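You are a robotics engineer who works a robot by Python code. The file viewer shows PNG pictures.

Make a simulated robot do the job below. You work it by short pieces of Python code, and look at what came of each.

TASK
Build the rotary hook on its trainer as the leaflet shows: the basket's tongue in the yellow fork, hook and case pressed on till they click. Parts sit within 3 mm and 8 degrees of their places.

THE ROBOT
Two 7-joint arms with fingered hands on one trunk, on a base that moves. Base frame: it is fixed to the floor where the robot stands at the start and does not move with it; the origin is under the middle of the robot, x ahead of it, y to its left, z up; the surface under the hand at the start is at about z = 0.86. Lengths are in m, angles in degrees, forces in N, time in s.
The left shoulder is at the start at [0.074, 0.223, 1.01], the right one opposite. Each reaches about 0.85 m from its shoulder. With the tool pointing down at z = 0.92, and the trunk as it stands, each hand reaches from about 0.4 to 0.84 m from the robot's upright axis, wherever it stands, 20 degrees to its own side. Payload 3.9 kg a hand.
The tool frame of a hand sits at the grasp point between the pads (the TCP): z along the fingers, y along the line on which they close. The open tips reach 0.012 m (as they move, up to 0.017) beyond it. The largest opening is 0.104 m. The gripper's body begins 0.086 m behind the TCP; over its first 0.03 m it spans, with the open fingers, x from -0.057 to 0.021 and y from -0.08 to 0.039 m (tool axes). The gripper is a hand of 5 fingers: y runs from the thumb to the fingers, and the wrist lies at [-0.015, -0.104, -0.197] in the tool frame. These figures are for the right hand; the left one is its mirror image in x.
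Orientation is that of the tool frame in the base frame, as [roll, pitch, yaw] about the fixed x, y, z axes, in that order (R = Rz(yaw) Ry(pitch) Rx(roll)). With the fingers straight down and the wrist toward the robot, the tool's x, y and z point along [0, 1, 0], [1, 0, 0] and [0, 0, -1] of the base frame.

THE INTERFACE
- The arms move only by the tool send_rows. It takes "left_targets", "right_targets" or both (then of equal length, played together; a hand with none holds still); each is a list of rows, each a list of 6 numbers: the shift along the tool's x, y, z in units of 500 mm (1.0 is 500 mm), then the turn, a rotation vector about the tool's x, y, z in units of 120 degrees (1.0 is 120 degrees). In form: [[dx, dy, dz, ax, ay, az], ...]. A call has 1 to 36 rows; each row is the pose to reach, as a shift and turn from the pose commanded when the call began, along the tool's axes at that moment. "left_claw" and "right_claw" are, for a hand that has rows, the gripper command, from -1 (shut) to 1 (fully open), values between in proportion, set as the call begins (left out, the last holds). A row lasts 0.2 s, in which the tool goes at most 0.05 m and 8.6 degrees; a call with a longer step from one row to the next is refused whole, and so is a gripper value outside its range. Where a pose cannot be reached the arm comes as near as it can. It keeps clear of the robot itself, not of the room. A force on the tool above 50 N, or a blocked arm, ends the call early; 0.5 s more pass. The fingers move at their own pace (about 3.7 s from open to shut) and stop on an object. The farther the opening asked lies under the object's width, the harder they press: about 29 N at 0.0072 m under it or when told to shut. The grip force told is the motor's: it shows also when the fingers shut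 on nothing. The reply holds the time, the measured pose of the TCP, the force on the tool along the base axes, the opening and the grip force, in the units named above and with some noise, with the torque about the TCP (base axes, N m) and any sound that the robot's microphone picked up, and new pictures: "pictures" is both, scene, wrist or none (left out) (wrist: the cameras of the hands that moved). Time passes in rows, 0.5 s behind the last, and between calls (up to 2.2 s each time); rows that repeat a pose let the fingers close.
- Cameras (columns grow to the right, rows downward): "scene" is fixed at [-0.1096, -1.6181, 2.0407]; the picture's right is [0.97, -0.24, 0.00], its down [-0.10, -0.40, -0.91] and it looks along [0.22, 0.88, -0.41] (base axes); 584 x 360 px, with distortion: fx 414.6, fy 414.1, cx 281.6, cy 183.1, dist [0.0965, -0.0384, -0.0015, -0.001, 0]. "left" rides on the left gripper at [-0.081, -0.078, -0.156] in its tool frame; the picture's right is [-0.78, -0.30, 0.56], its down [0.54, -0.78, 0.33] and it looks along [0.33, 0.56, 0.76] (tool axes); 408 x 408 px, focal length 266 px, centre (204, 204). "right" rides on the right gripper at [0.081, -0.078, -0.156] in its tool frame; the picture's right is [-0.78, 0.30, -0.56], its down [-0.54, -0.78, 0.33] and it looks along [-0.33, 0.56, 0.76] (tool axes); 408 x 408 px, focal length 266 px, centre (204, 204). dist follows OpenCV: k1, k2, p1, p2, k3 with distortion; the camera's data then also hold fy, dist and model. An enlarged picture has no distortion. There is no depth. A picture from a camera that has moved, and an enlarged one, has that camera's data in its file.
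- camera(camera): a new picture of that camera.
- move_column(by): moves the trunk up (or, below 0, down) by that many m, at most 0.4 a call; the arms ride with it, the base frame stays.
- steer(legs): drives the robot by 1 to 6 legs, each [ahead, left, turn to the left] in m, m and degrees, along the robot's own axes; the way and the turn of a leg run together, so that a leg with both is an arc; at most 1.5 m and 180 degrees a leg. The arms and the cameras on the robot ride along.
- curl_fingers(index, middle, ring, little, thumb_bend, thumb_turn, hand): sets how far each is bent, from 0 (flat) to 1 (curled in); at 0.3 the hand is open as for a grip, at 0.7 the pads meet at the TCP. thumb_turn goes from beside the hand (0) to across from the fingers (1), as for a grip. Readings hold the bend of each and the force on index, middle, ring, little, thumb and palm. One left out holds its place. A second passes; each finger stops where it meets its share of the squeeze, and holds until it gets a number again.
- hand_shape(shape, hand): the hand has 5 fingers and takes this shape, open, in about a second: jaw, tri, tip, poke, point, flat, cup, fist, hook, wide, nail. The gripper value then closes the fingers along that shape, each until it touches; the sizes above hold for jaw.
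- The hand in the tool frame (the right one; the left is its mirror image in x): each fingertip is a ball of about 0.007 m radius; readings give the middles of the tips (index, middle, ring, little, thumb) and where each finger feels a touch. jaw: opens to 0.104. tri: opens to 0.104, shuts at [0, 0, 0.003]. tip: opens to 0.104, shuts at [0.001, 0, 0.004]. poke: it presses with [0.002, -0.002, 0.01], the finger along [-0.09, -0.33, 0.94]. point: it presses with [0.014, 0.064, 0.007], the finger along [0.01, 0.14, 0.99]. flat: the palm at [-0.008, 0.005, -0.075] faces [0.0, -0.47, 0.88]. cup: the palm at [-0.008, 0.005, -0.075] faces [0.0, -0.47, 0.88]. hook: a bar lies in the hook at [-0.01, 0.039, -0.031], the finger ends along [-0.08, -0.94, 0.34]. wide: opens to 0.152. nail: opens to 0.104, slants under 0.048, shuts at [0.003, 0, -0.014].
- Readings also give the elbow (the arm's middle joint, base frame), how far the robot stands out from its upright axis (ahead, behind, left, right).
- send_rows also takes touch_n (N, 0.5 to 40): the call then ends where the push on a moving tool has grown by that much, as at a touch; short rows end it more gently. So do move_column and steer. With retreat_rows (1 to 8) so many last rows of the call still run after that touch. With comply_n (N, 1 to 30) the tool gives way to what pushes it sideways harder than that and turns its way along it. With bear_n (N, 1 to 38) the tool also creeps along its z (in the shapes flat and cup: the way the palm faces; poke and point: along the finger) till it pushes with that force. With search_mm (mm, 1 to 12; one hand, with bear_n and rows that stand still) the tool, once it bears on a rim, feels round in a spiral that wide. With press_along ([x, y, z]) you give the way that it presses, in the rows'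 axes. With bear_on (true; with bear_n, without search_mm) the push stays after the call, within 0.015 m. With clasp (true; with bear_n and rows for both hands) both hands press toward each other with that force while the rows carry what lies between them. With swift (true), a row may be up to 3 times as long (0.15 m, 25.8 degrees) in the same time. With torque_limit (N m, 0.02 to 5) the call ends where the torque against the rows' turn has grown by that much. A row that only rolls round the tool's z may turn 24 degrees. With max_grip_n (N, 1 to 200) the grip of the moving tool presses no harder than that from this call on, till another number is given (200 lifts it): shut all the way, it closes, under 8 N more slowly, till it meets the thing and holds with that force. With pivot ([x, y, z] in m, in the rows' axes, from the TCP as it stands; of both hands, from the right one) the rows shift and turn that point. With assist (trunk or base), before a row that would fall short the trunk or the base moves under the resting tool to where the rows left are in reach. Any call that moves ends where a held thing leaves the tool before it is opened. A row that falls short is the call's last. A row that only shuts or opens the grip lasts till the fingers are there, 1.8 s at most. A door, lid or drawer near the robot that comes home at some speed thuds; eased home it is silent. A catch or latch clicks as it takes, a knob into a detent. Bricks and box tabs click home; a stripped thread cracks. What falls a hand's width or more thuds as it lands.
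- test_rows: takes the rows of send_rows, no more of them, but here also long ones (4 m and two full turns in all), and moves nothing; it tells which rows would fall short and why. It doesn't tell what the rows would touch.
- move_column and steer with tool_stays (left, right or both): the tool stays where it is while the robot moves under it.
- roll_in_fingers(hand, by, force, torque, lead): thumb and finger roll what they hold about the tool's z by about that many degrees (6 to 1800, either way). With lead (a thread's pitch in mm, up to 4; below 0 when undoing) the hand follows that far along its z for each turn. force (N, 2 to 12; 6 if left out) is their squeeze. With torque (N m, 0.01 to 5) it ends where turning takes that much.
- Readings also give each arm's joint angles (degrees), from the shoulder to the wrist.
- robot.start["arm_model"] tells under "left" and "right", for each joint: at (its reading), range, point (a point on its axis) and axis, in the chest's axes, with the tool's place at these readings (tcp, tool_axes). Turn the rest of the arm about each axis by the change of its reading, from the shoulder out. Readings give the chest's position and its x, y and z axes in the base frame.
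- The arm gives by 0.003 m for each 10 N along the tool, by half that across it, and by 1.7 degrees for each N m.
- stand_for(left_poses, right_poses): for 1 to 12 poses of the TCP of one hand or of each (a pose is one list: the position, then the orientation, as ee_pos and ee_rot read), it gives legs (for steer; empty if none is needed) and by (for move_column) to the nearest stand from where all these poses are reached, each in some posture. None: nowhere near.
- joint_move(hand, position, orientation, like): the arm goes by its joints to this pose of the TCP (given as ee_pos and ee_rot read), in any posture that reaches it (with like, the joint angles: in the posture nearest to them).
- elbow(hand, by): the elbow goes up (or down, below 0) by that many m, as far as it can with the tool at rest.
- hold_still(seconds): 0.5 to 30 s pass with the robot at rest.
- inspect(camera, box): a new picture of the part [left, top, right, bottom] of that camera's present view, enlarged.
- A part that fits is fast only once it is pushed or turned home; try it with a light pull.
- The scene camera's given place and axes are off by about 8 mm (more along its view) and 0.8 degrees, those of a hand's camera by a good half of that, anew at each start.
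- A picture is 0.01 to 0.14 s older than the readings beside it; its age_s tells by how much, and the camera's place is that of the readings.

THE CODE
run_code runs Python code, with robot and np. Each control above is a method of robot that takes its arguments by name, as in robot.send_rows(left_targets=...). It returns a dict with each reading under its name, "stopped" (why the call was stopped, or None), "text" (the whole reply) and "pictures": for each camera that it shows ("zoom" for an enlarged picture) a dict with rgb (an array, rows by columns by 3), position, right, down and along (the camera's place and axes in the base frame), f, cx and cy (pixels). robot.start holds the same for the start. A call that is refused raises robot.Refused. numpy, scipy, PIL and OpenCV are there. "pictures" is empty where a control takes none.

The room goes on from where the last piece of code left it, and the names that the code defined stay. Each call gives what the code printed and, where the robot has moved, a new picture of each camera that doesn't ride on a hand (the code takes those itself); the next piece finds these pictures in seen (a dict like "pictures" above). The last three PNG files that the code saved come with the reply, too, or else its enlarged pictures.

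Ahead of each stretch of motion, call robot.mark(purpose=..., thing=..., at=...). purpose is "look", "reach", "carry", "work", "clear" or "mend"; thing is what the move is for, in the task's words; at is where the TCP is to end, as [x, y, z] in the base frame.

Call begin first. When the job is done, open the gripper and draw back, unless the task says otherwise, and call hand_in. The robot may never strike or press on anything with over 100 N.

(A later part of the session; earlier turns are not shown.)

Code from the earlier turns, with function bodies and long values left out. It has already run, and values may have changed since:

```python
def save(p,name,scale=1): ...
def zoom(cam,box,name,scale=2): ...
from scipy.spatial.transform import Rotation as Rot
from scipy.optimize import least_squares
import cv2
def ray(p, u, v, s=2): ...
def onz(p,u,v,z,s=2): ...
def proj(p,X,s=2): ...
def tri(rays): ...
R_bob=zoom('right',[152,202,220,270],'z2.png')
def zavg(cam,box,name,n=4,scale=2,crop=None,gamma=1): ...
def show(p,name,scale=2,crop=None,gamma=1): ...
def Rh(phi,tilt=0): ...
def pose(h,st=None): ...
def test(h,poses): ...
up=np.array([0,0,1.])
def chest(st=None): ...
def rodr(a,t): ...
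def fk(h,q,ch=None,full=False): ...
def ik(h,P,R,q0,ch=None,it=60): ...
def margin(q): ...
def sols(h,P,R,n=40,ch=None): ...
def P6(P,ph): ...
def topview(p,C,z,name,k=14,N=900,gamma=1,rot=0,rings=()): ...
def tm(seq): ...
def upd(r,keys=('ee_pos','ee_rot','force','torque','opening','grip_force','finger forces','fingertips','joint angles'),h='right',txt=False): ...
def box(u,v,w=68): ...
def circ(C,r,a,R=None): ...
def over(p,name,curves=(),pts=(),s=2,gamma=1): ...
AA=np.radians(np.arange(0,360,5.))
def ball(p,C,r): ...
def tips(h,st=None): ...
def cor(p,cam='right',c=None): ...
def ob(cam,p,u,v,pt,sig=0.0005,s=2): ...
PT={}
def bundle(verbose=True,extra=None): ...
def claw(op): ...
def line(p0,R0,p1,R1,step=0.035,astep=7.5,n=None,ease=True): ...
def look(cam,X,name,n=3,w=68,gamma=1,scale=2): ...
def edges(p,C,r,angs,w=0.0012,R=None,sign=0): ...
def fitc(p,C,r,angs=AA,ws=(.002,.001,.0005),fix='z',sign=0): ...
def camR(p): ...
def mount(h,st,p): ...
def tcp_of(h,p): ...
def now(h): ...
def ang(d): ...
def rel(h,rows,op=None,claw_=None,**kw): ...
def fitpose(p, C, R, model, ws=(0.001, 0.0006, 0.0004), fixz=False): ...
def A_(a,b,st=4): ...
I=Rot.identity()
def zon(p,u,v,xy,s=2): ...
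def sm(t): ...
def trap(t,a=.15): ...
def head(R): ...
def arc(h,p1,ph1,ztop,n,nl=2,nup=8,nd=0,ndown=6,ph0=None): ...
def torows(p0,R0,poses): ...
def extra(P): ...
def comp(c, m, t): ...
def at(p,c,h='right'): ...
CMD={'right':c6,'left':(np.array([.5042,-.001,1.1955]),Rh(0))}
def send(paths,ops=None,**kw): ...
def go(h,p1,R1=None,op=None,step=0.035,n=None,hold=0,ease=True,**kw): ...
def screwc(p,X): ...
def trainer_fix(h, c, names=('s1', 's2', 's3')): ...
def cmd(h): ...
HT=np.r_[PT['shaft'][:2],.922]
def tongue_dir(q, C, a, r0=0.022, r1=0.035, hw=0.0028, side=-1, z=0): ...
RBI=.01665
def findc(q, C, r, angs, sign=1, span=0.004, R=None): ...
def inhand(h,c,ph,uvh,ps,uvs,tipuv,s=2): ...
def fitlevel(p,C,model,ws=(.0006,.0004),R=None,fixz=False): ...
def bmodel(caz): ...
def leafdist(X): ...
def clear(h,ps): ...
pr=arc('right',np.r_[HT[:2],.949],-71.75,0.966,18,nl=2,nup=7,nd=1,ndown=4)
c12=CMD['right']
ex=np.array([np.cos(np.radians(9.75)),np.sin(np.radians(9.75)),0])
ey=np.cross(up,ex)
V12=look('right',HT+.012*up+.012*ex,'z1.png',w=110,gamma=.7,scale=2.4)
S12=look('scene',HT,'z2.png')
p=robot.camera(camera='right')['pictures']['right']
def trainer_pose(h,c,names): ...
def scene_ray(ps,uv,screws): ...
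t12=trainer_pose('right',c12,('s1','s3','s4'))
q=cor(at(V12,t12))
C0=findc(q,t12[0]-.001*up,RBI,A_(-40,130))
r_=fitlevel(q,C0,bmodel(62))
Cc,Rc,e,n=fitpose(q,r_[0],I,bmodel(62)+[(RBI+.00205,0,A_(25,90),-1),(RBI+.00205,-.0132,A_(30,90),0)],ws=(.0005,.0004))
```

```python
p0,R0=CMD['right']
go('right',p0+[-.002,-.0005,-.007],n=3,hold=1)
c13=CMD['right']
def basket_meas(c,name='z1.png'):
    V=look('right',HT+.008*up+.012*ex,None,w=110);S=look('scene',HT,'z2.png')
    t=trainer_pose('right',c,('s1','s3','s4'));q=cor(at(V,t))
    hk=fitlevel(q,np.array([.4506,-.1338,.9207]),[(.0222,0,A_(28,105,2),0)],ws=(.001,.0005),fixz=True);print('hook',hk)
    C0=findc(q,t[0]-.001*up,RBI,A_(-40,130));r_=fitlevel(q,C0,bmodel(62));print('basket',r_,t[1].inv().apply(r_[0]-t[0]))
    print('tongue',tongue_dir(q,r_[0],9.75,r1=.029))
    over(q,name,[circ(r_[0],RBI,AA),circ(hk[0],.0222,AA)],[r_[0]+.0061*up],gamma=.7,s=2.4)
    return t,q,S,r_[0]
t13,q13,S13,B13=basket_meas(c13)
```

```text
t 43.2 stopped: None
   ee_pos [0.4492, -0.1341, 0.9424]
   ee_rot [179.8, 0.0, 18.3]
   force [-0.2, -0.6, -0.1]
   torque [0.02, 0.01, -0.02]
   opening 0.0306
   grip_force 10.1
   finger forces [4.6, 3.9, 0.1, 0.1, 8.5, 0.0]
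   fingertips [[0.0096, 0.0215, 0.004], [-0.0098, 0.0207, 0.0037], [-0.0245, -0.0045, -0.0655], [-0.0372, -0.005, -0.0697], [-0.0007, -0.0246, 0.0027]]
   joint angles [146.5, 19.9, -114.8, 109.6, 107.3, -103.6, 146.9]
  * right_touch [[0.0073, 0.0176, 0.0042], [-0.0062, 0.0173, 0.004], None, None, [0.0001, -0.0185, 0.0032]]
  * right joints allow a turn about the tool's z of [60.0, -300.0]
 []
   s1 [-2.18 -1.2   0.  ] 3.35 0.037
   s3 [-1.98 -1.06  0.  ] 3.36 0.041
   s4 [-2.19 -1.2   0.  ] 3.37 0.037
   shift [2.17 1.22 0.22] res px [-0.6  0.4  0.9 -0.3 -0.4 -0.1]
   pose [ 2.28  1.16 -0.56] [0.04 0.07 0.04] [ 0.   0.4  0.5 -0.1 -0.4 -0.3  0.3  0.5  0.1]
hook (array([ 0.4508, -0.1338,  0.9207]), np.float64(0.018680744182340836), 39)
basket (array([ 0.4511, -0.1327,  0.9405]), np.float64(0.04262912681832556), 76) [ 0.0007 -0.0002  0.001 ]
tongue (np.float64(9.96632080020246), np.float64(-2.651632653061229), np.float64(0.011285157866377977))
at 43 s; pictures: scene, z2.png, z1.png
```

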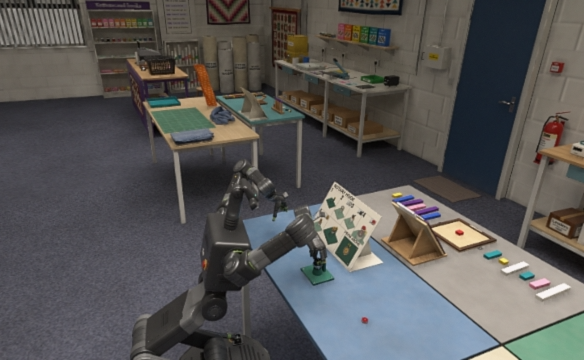

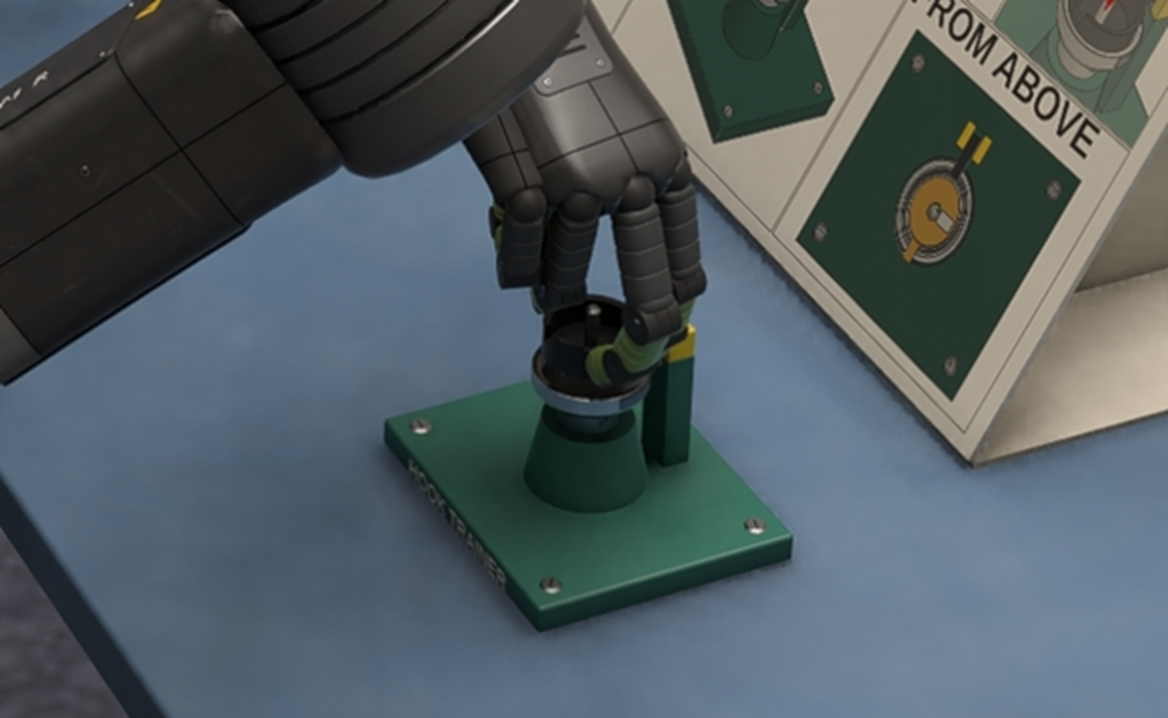

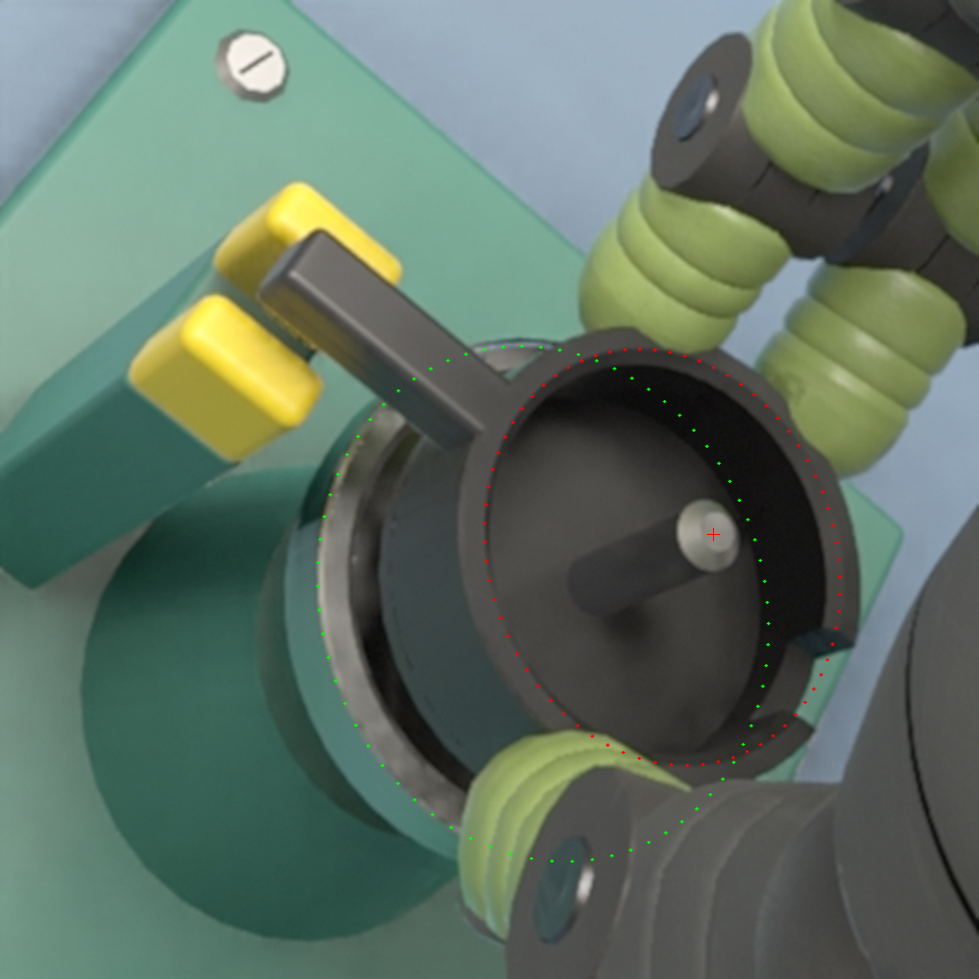

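```python
p0,R0=CMD['right'];d=np.array([-.0004,-.0011,0])
ps=[(p0+d-up*z,R0) for z in np.arange(.0015,.0125,.0012)]
r=send({'right':ps},touch_n=3)
if r['stopped']: cmd('right')
t14,q14,S14,B14=basket_meas(CMD['right'])
```

```text
t 45.5 stopped: stopped in row 9 (right hand): the force on the tool changed by as much as was asked; the commanded pose now lies on the row's line, as far along as the tool got
   ee_pos [0.4486, -0.1362, 0.934]
   ee_rot [179.7, 0.0, 18.3]
   force [0.6, -1.2, 1.1]
   torque [-0.05, 0.0, 0.02]
   opening 0.0307
   grip_force 10.3
   finger forces [5.4, 5.6, 0.0, 0.0, 9.1, 0.0]
   fingertips [[0.0096, 0.0215, 0.004], [-0.0078, 0.0214, 0.0037], [-0.0245, -0.0045, -0.0655], [-0.0372, -0.005, -0.0697], [-0.0007, -0.0246, 0.0027]]
   joint angles [145.8, 20.1, -115.2, 110.6, 106.6, -103.0, 147.9]
  * right_touch [[0.0068, 0.016, 0.0039], [-0.0055, 0.0171, 0.0052], None, None, [-0.0013, -0.0189, 0.0028]]
  * right joints allow a turn about the tool's z of [60.0, -300.0]
  * stopped in row 9 (right hand) the force on the tool changed by as much as was asked; the commanded pose now lies on the row's line, as far along as the tool got
 []
cmd right [ 0.4479 -0.1354  0.934 ] [180.     0.    18.25]
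   s1 [-1.59 -1.    0.  ] 3.36 0.038
   s3 [-1.77 -0.6   0.  ] 3.36 0.041
   s4 [-1.67 -0.68  0.  ] 3.39 0.04
   shift [ 1.61  0.57 -0.51] res px [-0.4  0.3  0.7 -0.3 -0.4 -0. ]
   pose [ 1.69  0.53 -1.3 ] [0.03 0.06 0.03] [ 0.1  0.4  0.4 -0.2 -0.4 -0.2  0.2  0.4  0.1]
hook (array([ 0.4508, -0.1338,  0.9207]), np.float64(0.023126378713503315), 37)
basket (array([ 0.4501, -0.1347,  0.9311]), np.float64(0.054812810255201044), 71) [ 0.0005 -0.      0.0016]
tongue (np.float64(10.328804303244407), np.float64(-2.598673469387758), np.float64(0.016961032076651013))
at 46 s; pictures: scene, z2.png, z1.png
```

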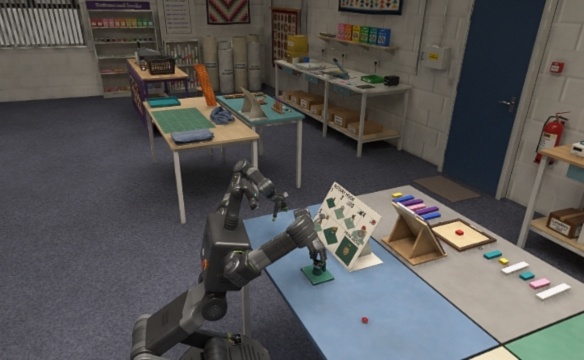

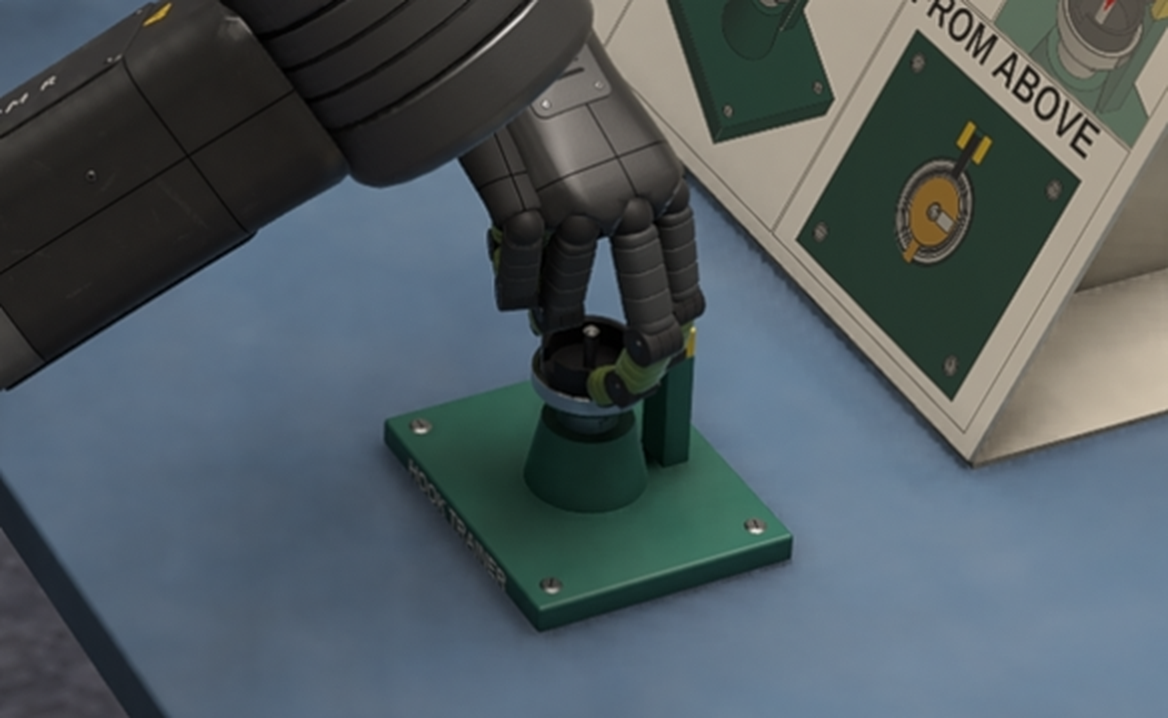

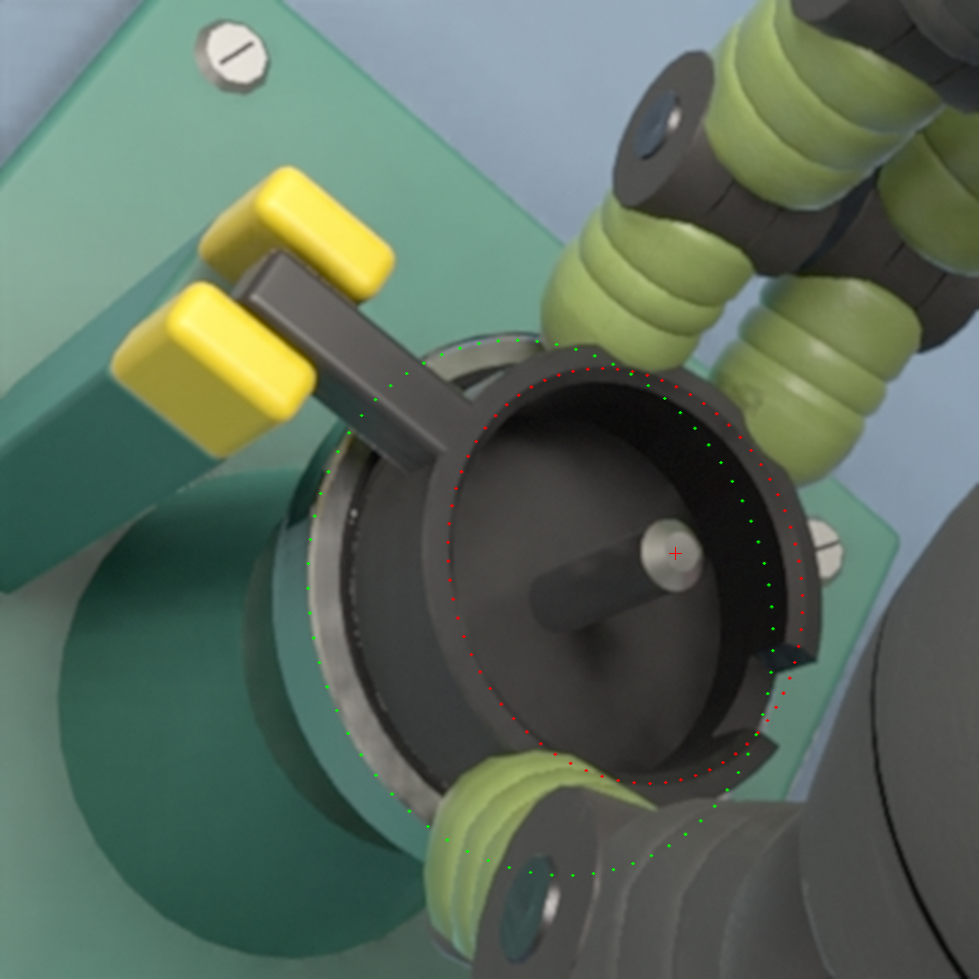

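```python
p0,R0=CMD['right']
ps=[(p0,R0)]*3+line(p0,R0,p0+[0,-.002,.03],R0,n=4)
robot.mark(purpose='clear',thing='basket',at=list(map(float,ps[-1][0])))
r=send({'right':ps},{'right':.042})
```

```text
t 48.2 stopped: None
   ee_pos [0.4487, -0.1381, 0.9644]
   ee_rot [179.8, 0.0, 18.3]
   force [-0.1, 0.3, -0.2]
   torque [0.04, 0.02, -0.01]
   opening 0.0422
   grip_force 0.1
   finger forces [0.0, 0.0, 0.0, 0.0, 0.0, 0.1]
   fingertips [[0.0095, 0.0277, 0.0044], [-0.0075, 0.0282, 0.0045], [-0.0256, -0.0074, -0.0561], [-0.0361, -0.0079, -0.0615], [0.0006, -0.029, 0.0035]]
   joint angles [151.4, 19.7, -116.8, 108.3, 110.3, -102.9, 143.5]
  * right joints allow a turn about the tool's z of [60.0, -300.0]
 []
at 48 s; pictures: scene
```

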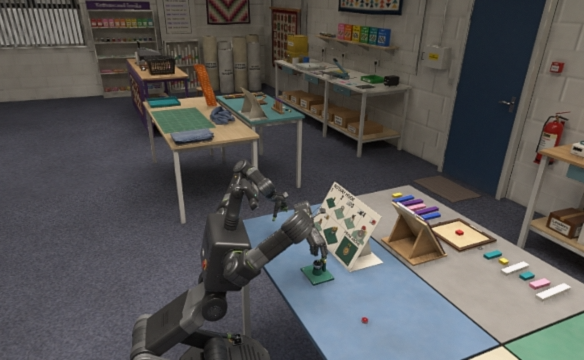

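```python
V15=look('right',HT+.008*up+.012*ex,None,w=100);S15=look('scene',HT,'z2.png')
t15=trainer_pose('right',CMD['right'],('s1','s3','s4'));q=cor(at(V15,t15))
hk=fitlevel(q,np.array([.4506,-.1338,.9207]),[(.0222,0,A_(28,105,2),0)],ws=(.001,.0005),fixz=True);print('hook',hk)
C0=findc(q,hk[0]+.008*up,RBI,A_(-40,130));r_=fitlevel(q,C0,bmodel(62));print('basket',r_);print(tongue_dir(q,r_[0],9.75,r1=.029))
print(fitpose(q,r_[0],I,bmodel(62),ws=(.0005,.0004))[1].as_rotvec()*57.3)
over(q,'z1.png',[circ(r_[0],RBI,AA),circ(hk[0],.0222,AA)],[r_[0]+.0061*up],gamma=.7,s=2.4)
```

```text
s1 [-1.62 -0.43  0.  ] 3.38 0.038
   s3 [-1.56 -0.14  0.  ] 3.37 0.04
   s4 [-1.68 -0.24  0.  ] 3.39 0.043
   shift [ 1.62  0.21 -0.13] res px [-0.6  0.5  0.9 -0.1 -0.4 -0.2]
   pose [ 1.77  0.12 -0.9 ] [0.06 0.08 0.03] [-0.1  0.5  0.6  0.  -0.4 -0.4  0.4  0.5  0.1]
hook (array([ 0.4511, -0.1341,  0.9207]), np.float64(0.11784745334294904), 40)
basket (array([ 0.4501, -0.1343,  0.9285]), np.float64(0.02412242373476918), 80)
(np.float64(10.9134551146024), np.float64(-2.8017346938775582), np.float64(0.015947323018612507))
[ 0.9194 -0.0755  0.0004]
at 48 s; pictures: z2.png, z1.png
```

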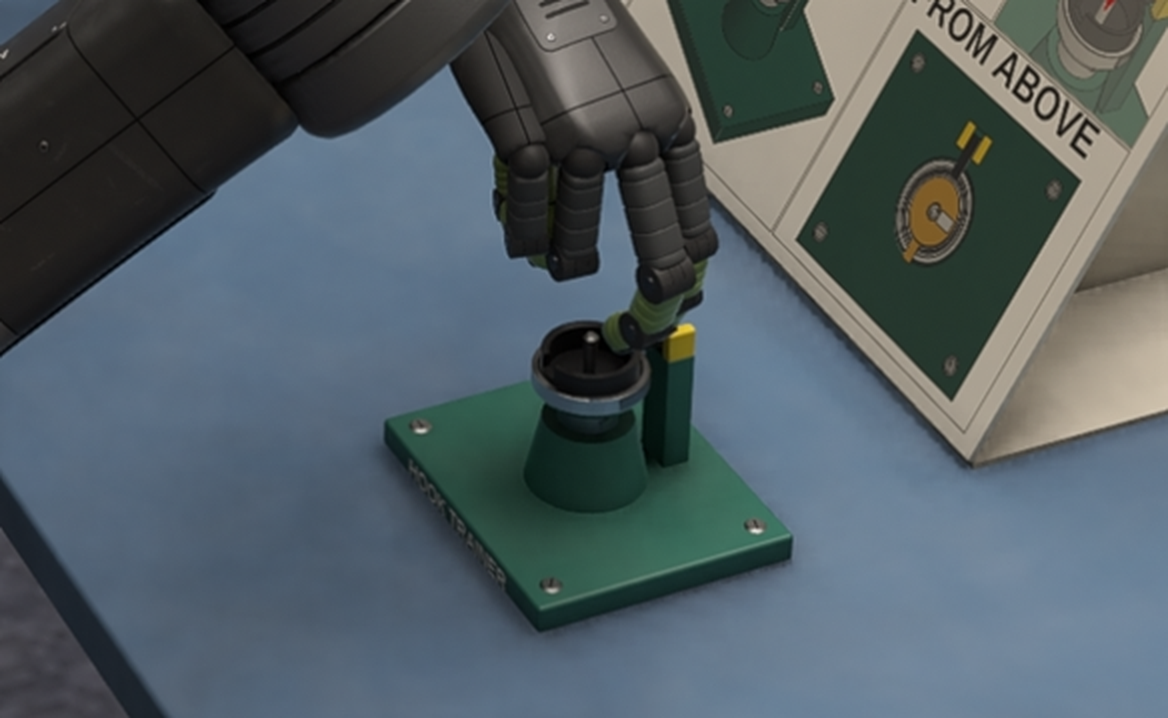

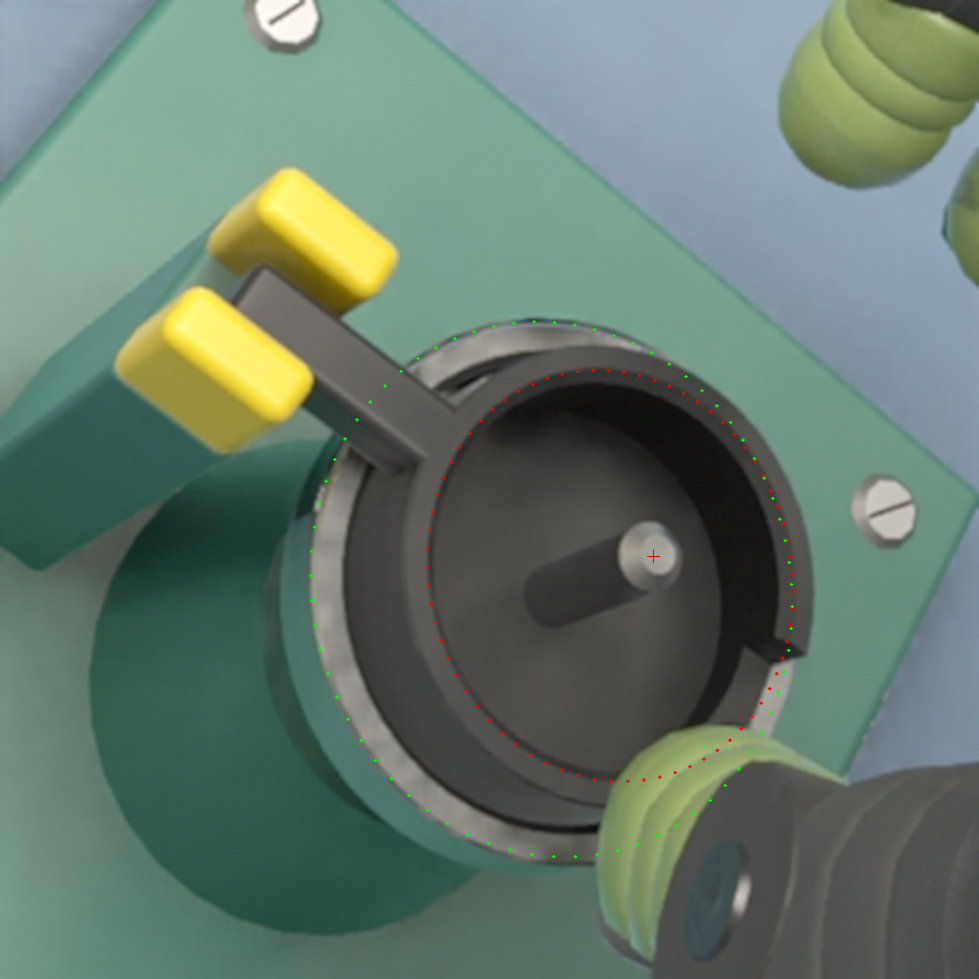

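```python
BT=r_[0].copy();HT=np.array([.4506,-.1338,.9207]);print(PT['bob'])
BOB=np.r_[PT['bob'][:2],.870]
pr=arc('right',BOB+.026*up,-65,0.964,15,nl=0,nup=3,nd=1,ndown=10)
t=robot.test_rows(right_targets=torows(*CMD['right'],pr+[(BOB,Rh(-65))]))['text'];print(t,clear('right',pr))
if t.startswith('every'):
    robot.mark(purpose='reach',thing='bobbin',at=list(map(float,BOB)))
    r=send({'right':pr},{'right':.034})
```

```text
[ 0.535  -0.4633  0.8695]
every row is in reach
right fingertips at the last pose, as now bent (base frame): [[0.555, -0.485, 0.866], [0.54, -0.492, 0.866], [0.509, -0.468, 0.926], [0.499, -0.471, 0.931], [0.523, -0.437, 0.867]] {'cam': np.float64(0.186), 'wrist': np.float64(0.29), 'knuck': np.float64(0.189), 'tcp': np.float64(0.172)}
t 52.2 stopped: None
   ee_pos [0.5346, -0.4625, 0.8974]
   ee_rot [180.0, -0.1, 25.1]
   force [1.3, -0.5, -0.7]
   torque [-0.02, -0.01, -0.02]
   opening 0.0342
   grip_force 0.2
   finger forces [0.0, 0.1, 0.1, 0.0, 0.0, 0.1]
   fingertips [[0.0098, 0.0235, 0.0038], [-0.0093, 0.024, 0.0038], [-0.0246, -0.0074, -0.0548], [-0.0372, -0.0081, -0.0615], [0.0008, -0.0251, 0.0029]]
   joint angles [141.6, 64.0, -125.0, 99.6, 68.9, -91.5, 95.4]
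  * right joints allow a turn about the tool's z of [90.0, -180.0]
 []
at 52 s; pictures: scene
```

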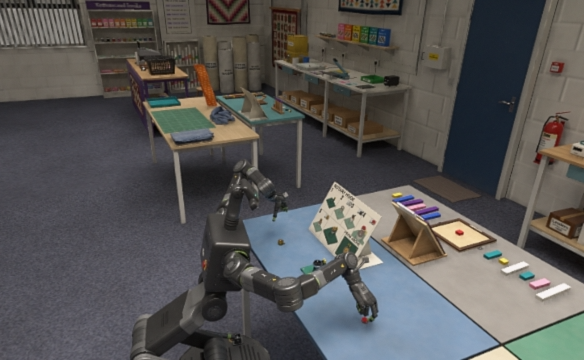

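```python
c16=CMD['right'];print(now('right')[0]);V16=look('right',BOB,None);q=cor(at(V16,c16))
C0=findc(q,BOB,.0115,AA,sign=0);res=fitc(q,C0,.0115,ws=(.0008,.0004));print(res)
print(fitc(cor(R_bob),onz(cor(R_bob),426,404,.87),.0115,ws=(.0008,.0005)))
over(q,'z1.png',[circ(res[0],res[1],AA),circ(res[0]-.011*up,res[1],AA),circ(res[0],.0033,AA[::3])],s=2.4)
S16=look('scene',BOB,'z2.png')
```

```text
[ 0.5362 -0.4629  0.8971]
(array([ 0.5358, -0.4624,  0.87  ]), np.float64(0.011337751551068387), np.float64(0.1271219097233019), 54)
(array([ 0.5352, -0.4631,  0.87  ]), np.float64(0.012162162839499379), np.float64(0.09035384431908301), 63)
at 52 s; pictures: z1.png, z2.png
```

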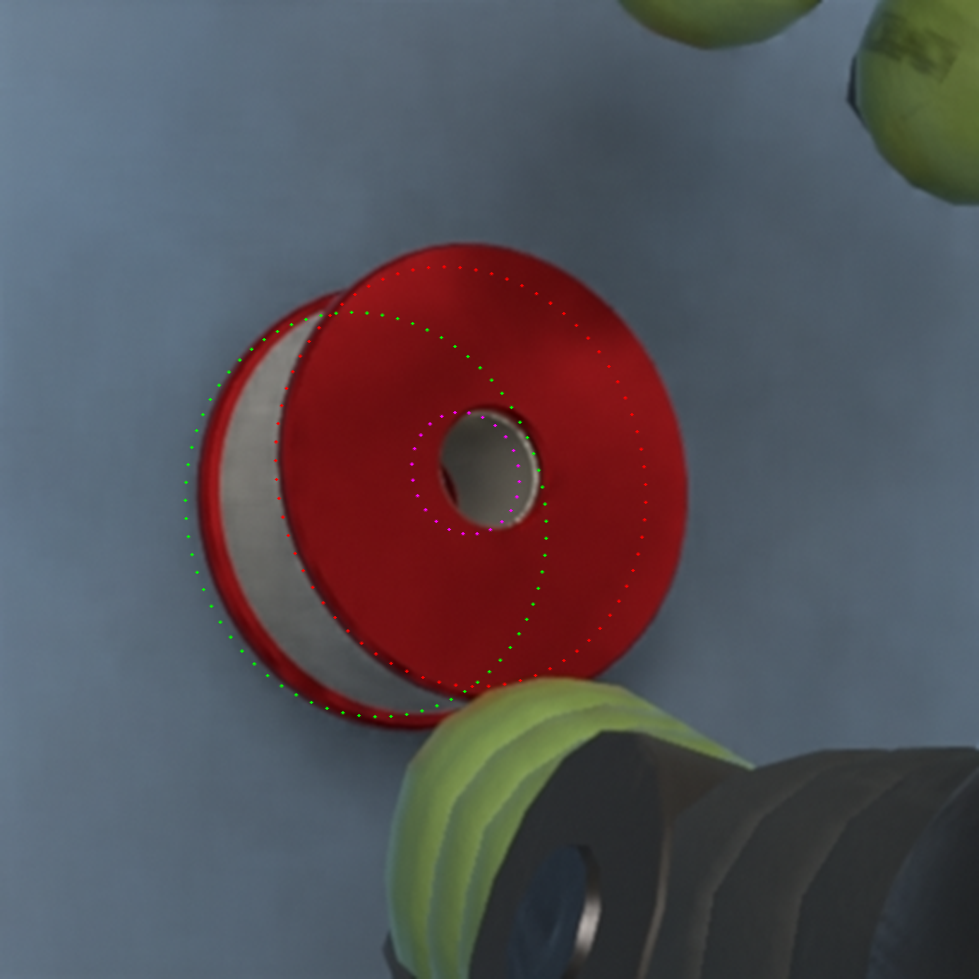

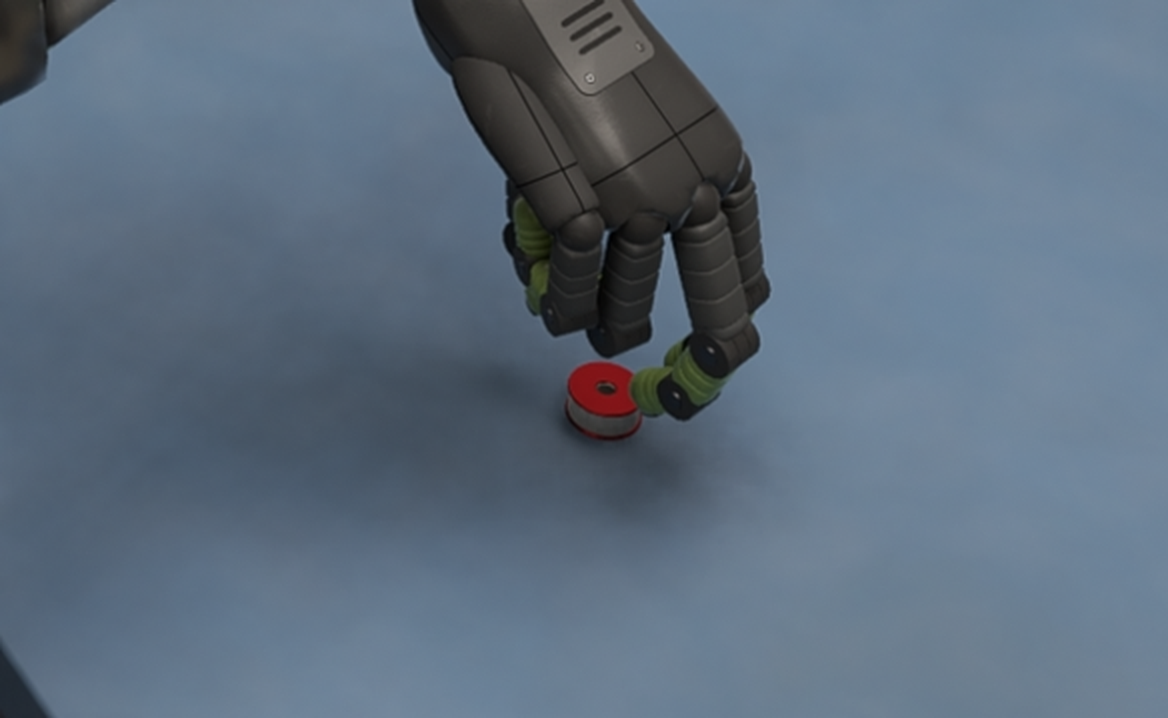

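```python
res=fitc(q,onz(q,489,466,.87,2.4),.0122,A_(150,350),ws=(.0008,.0004));print(res)
print(inhand('right',c16,V16,(489,466),S16,(606,388),{1:(653,391)},2.4))
G=np.r_[res[0][:2],.8712]+Rh(-65).apply([0,.0005,0])
robot.mark(purpose='reach',thing='bobbin',at=list(map(float,G)))
r=go('right',G,step=.008,touch_n=3)
if r['stopped']: cmd('right')
```

```text
(array([ 0.535 , -0.4637,  0.87  ]), np.float64(0.012505838307692049), np.float64(0.016243055897884398), 49)
tip px offsets [[2.1463 4.5633]]
(array([ 0.    , -0.0003,  0.0251]), [np.float64(0.0005762205139421034), np.float64(0.0005762205139418378)])
t 54.1 stopped: stopped in row 5 (right hand): the force on the tool changed by as much as was asked; the commanded pose now lies on the row's line, as far along as the tool got
   ee_pos [0.5359, -0.4638, 0.8728]
   ee_rot [-179.9, -0.1, 25.1]
   force [-0.5, 0.5, 0.5]
   torque [-0.02, 0.02, -0.03]
   opening 0.0346
   grip_force 0.0
   finger forces [0.0, 0.1, 0.1, 0.0, 0.1, 0.1]
   fingertips [[0.0098, 0.0235, 0.0038], [-0.0093, 0.024, 0.0038], [-0.0246, -0.0074, -0.0548], [-0.0372, -0.0081, -0.0615], [0.0008, -0.0251, 0.0029]]
   joint angles [136.4, 65.4, -121.9, 100.5, 66.1, -90.8, 96.7]
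  * right joints allow a turn about the tool's z of [100.0, -180.0]
  * stopped in row 5 (right hand) the force on the tool changed by as much as was asked; the commanded pose now lies on the row's line, as far along as the tool got
 []
cmd right [ 0.5353 -0.4641  0.873 ] [180.     0.    24.99]
at 54 s; pictures: scene
```

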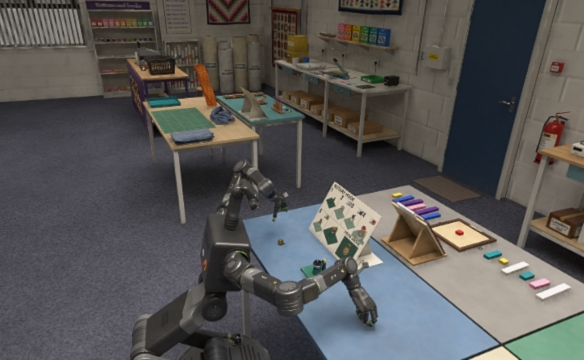

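```python
c17=CMD['right'];print(now('right')[0]);V17=look('right',BOB,None,w=80);q=cor(at(V17,c17));RBO=.0122
def redc(q,z):
    a=q['rgb'];m=(a[...,0]>1.8*a[...,1])&(a[...,0]>50);m=cv2.morphologyEx(m.astype(np.uint8),cv2.MORPH_OPEN,np.ones((15,15),np.uint8));v,u=np.nonzero(m);return onz(q,u.mean(),v.mean(),z,1)
res=fitc(q,redc(q,.87),RBO,A_(150,350),ws=(.001,.0004));print(res,c17[1].inv().apply(res[0]-c17[0]))
over(q,'z1.png',[circ(res[0],res[1],AA),circ(res[0]-.011*up,res[1],AA)],[res[0]],s=2.4)
S17=look('scene',BOB,'z2.png')
```

```text
[ 0.5356 -0.463   0.8714]
(array([ 0.5351, -0.4646,  0.87  ]), np.float64(0.012546252915134715), np.float64(0.01593667007723093), 50) [-0.0004  0.0004  0.003 ]
at 54 s; pictures: z1.png, z2.png
```

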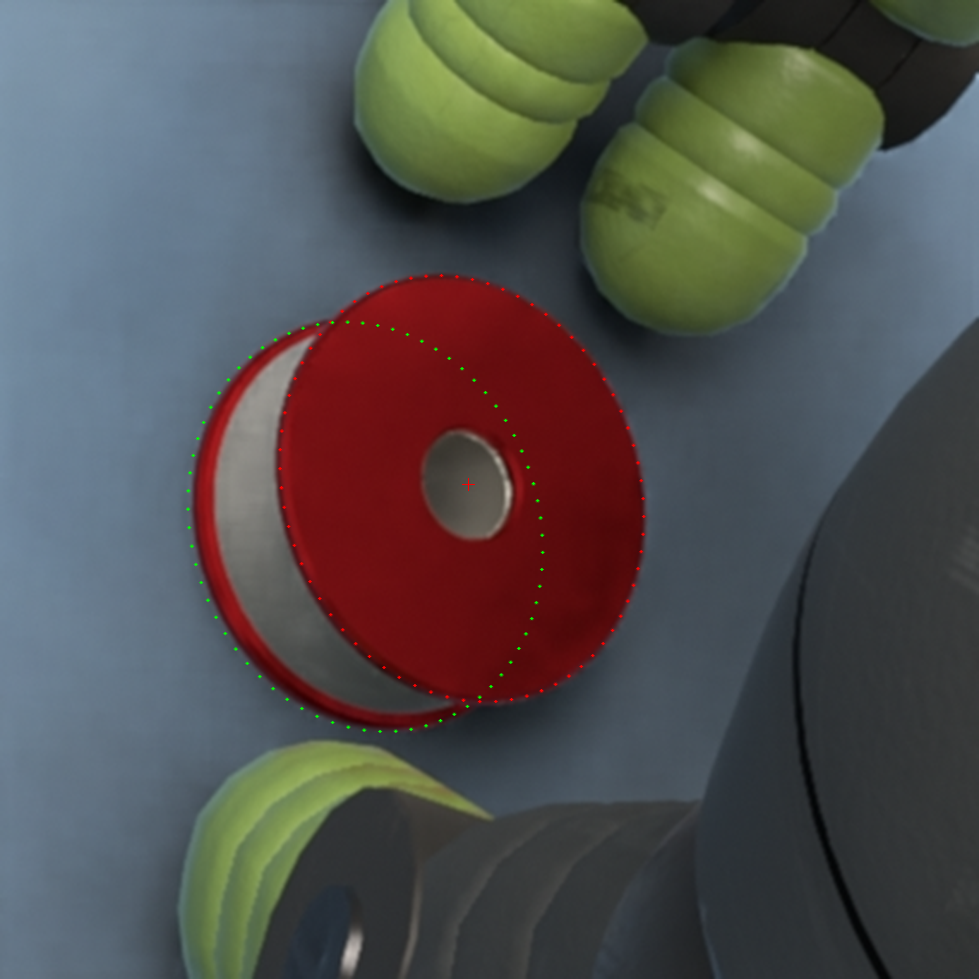

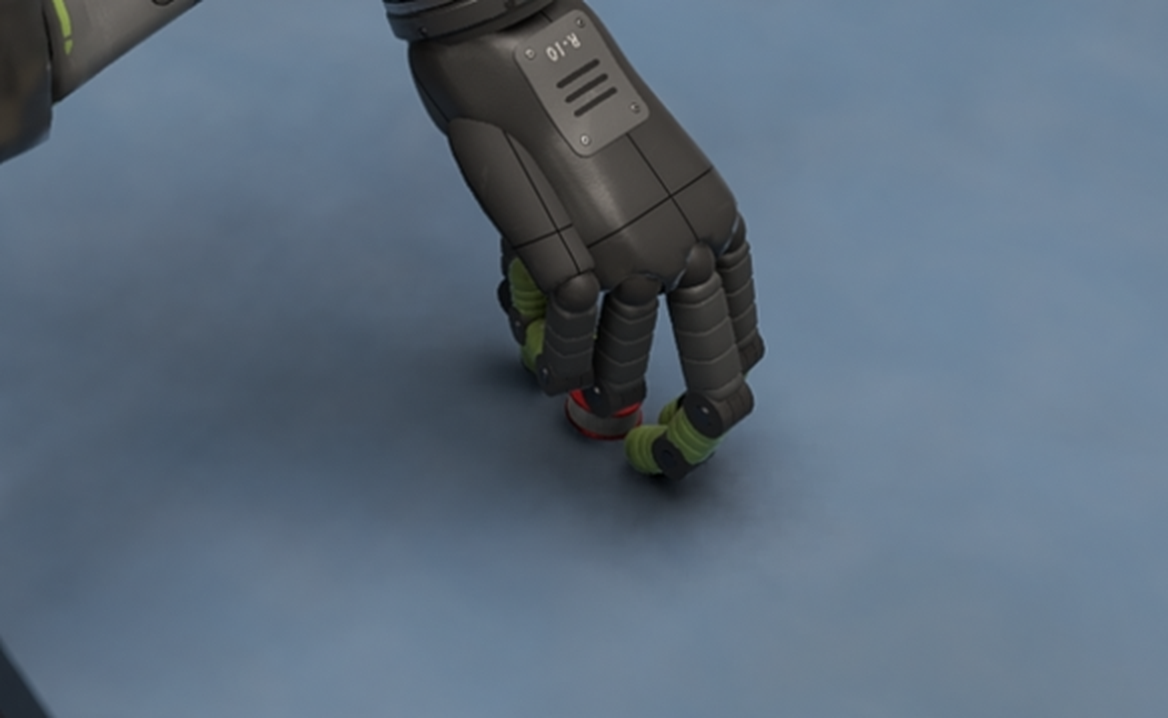

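```python
p0,R0=CMD['right']
r=send({'right':[(p0+R0.apply([0,0,.0005]),R0)]*6},{'right':0},max_grip_n=8)
c18=CMD['right'];V18=look('right',BOB,None,w=80);q=cor(at(V18,c18));RBO=.01243
res=fitc(q,redc(q,.871),RBO,A_(150,250),ws=(.001,.0004),fix='both');print(res,c18[1].inv().apply(res[0]-c18[0]))
over(q,'z1.png',[circ(res[0],res[1],AA),circ(res[0]-.0105*up,res[1],AA)],[res[0]],s=2.4)
```

```text
t 56.9 stopped: None
   ee_pos [0.5351, -0.4631, 0.8725]
   ee_rot [180.0, -0.1, 25.1]
   force [-0.4, 0.6, 0.6]
   torque [0.0, 0.04, 0.0]
   opening 0.0185
   grip_force 8.3
   finger forces [4.6, 3.0, 0.0, 0.0, 7.1, 0.1]
   fingertips [[0.0098, 0.0145, 0.0047], [-0.0084, 0.015, 0.003], [-0.0252, -0.0048, -0.0646], [-0.0372, -0.0064, -0.0701], [-0.0002, -0.0167, 0.0029]]
   joint angles [136.3, 65.3, -121.9, 100.6, 66.1, -90.8, 96.9]
  * left_mean force [0.0, 0.13, -0.03]
  * right_mean force [-0.08, -0.11, 0.5]
  * right_touch [[0.0069, 0.0112, 0.0034], [-0.0056, 0.0106, 0.0029], None, None, [0.0003, -0.0113, 0.0035]]
  * right joints allow a turn about the tool's z of [100.0, -180.0]
 []
(array([ 0.5351, -0.4648,  0.871 ]), 0.01243, np.float64(0.019433621705066025), 24) [-0.0005  0.0006  0.0015]
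at 57 s; pictures: scene, z1.png
```

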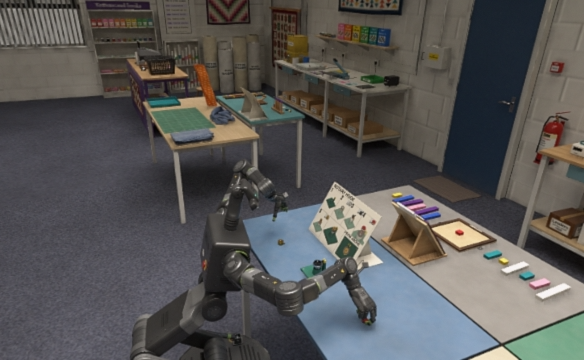

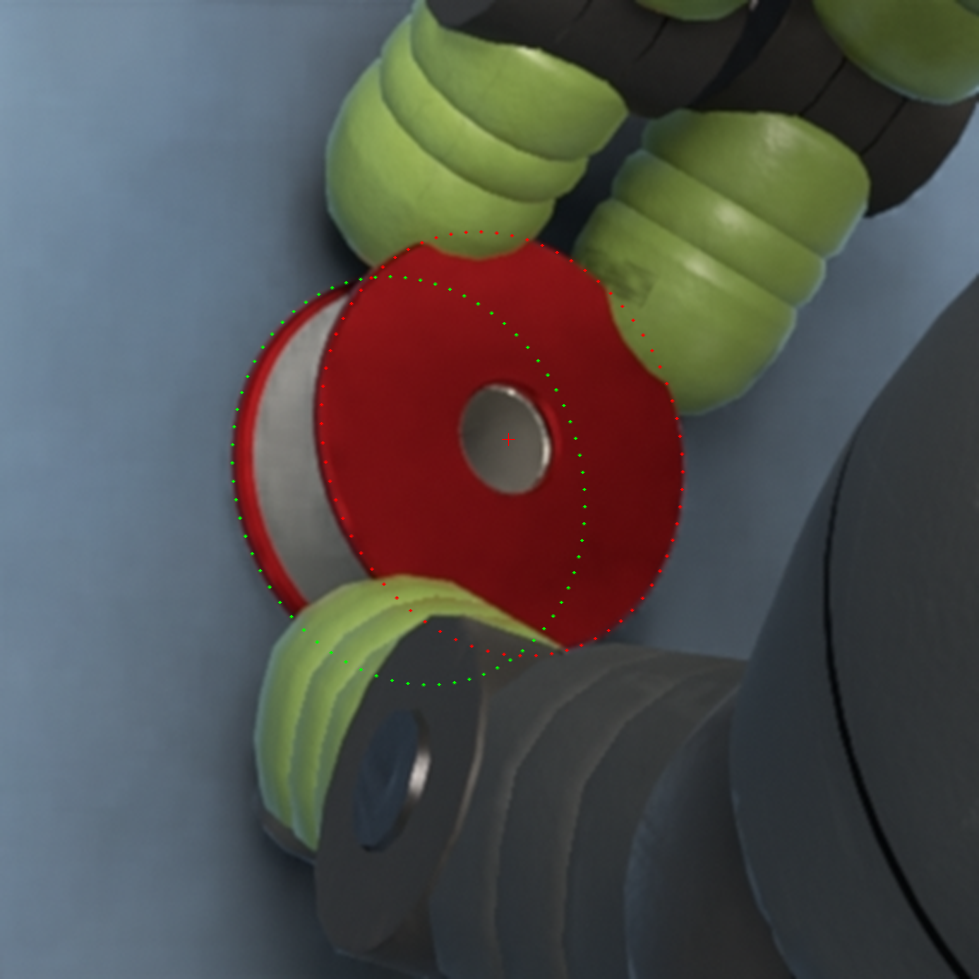

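```python
pr=arc('right',[BT[0]-.0018,BT[1]-.0004,.9525],-65,0.965,17,nl=1,nup=7,nd=2,ndown=5)
t=robot.test_rows(right_targets=torows(*CMD['right'],pr))['text'];print(t)
if t.startswith('every'):
    robot.mark(purpose='carry',thing='bobbin',at=[float(BT[0]),float(BT[1]),.94])
    r=send({'right':pr})
```

```text
every row is in reach
right fingertips at the last pose, as now bent (base frame): [[0.463, -0.144, 0.949], [0.446, -0.152, 0.95], [0.423, -0.141, 1.018], [0.412, -0.145, 1.023], [0.441, -0.119, 0.95]]
t 61.4 stopped: None
   ee_pos [0.4484, -0.134, 0.952]
   ee_rot [180.0, -0.1, 25.1]
   force [-0.5, 0.5, -0.5]
   torque [0.03, 0.0, 0.04]
   opening 0.0185
   grip_force 8.2
   finger forces [4.9, 3.2, 0.0, 0.0, 7.1, 0.0]
   fingertips [[0.0098, 0.0145, 0.0047], [-0.0084, 0.015, 0.003], [-0.0249, -0.0042, -0.0653], [-0.0372, -0.0064, -0.0701], [-0.0002, -0.0167, 0.0029]]
   joint angles [148.7, 21.4, -114.3, 111.8, 105.5, -101.8, 141.0]
  * right_touch [[0.0059, 0.0117, 0.004], [-0.006, 0.011, 0.0034], None, None, [0.0002, -0.0117, 0.0027]]
  * right joints allow a turn about the tool's z of [70.0, -290.0]
 []
at 61 s; pictures: scene
```

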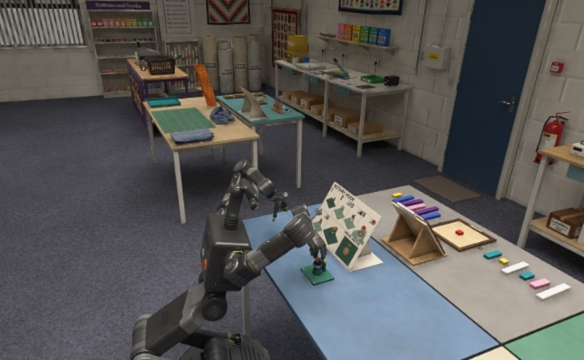

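```python
def bob_meas(c):
    V=look('right',BT+.012*up,None,w=90);S=look('scene',np.r_[PT['shaft'][:2],.922],None)
    t=trainer_pose('right',c,('s1','s3','s4'));q=cor(at(V,t))
    bk=fitlevel(q,BT,[(RBI,0,A_(-20,100,3),1)],ws=(.0008,.0004),fixz=True);print('basket',bk)
    z=t[0][2]-.0008;C0=findc(q,np.r_[t[0][:2],z],RBO,np.r_[A_(160,250),A_(-20,90)],sign=0,span=.002)
    Cb=fitc(q,C0,RBO,np.r_[A_(160,250),A_(-20,10)],ws=(.0006,.0004),fix='both');print('bobbin',Cb,t[1].inv().apply(Cb[0]-t[0]))
    over(q,'z1.png',[circ(bk[0],RBI,AA),circ(Cb[0],RBO,AA),circ(Cb[0]-.010*up,RBO,AA)],[Cb[0]],gamma=.7,s=2.4)
    show(S,'z2.png',8,[240,120,360,230],.7)
    return t,q,S,Cb[0]
t19,q19,S19,B19=bob_meas(CMD['right'])
```

```text
s1 [-0.73 -2.4   0.  ] 3.38 0.025
   s3 [-0.89 -1.78  0.  ] 3.38 0.04
   s4 [-0.73 -1.89  0.  ] 3.4 0.043
   shift [ 0.72  1.72 -0.76] res px [-1.   0.2  1.1 -0.2 -0.3  0. ]
   pose [ 0.86  1.63 -1.53] [0.06 0.07 0.07] [-0.2  0.4  0.4  0.1 -0.2 -0.4  0.4  0.4  0.2]
basket (array([ 0.4501, -0.1344,  0.9285]), np.float64(0.017727552962726323), 41)
bobbin (array([ 0.4491, -0.1335,  0.9502]), 0.01243, np.float64(0.03622687673420118), 29) [-0.0002  0.0003  0.0008]
at 61 s; pictures: z1.png, z2.png
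```

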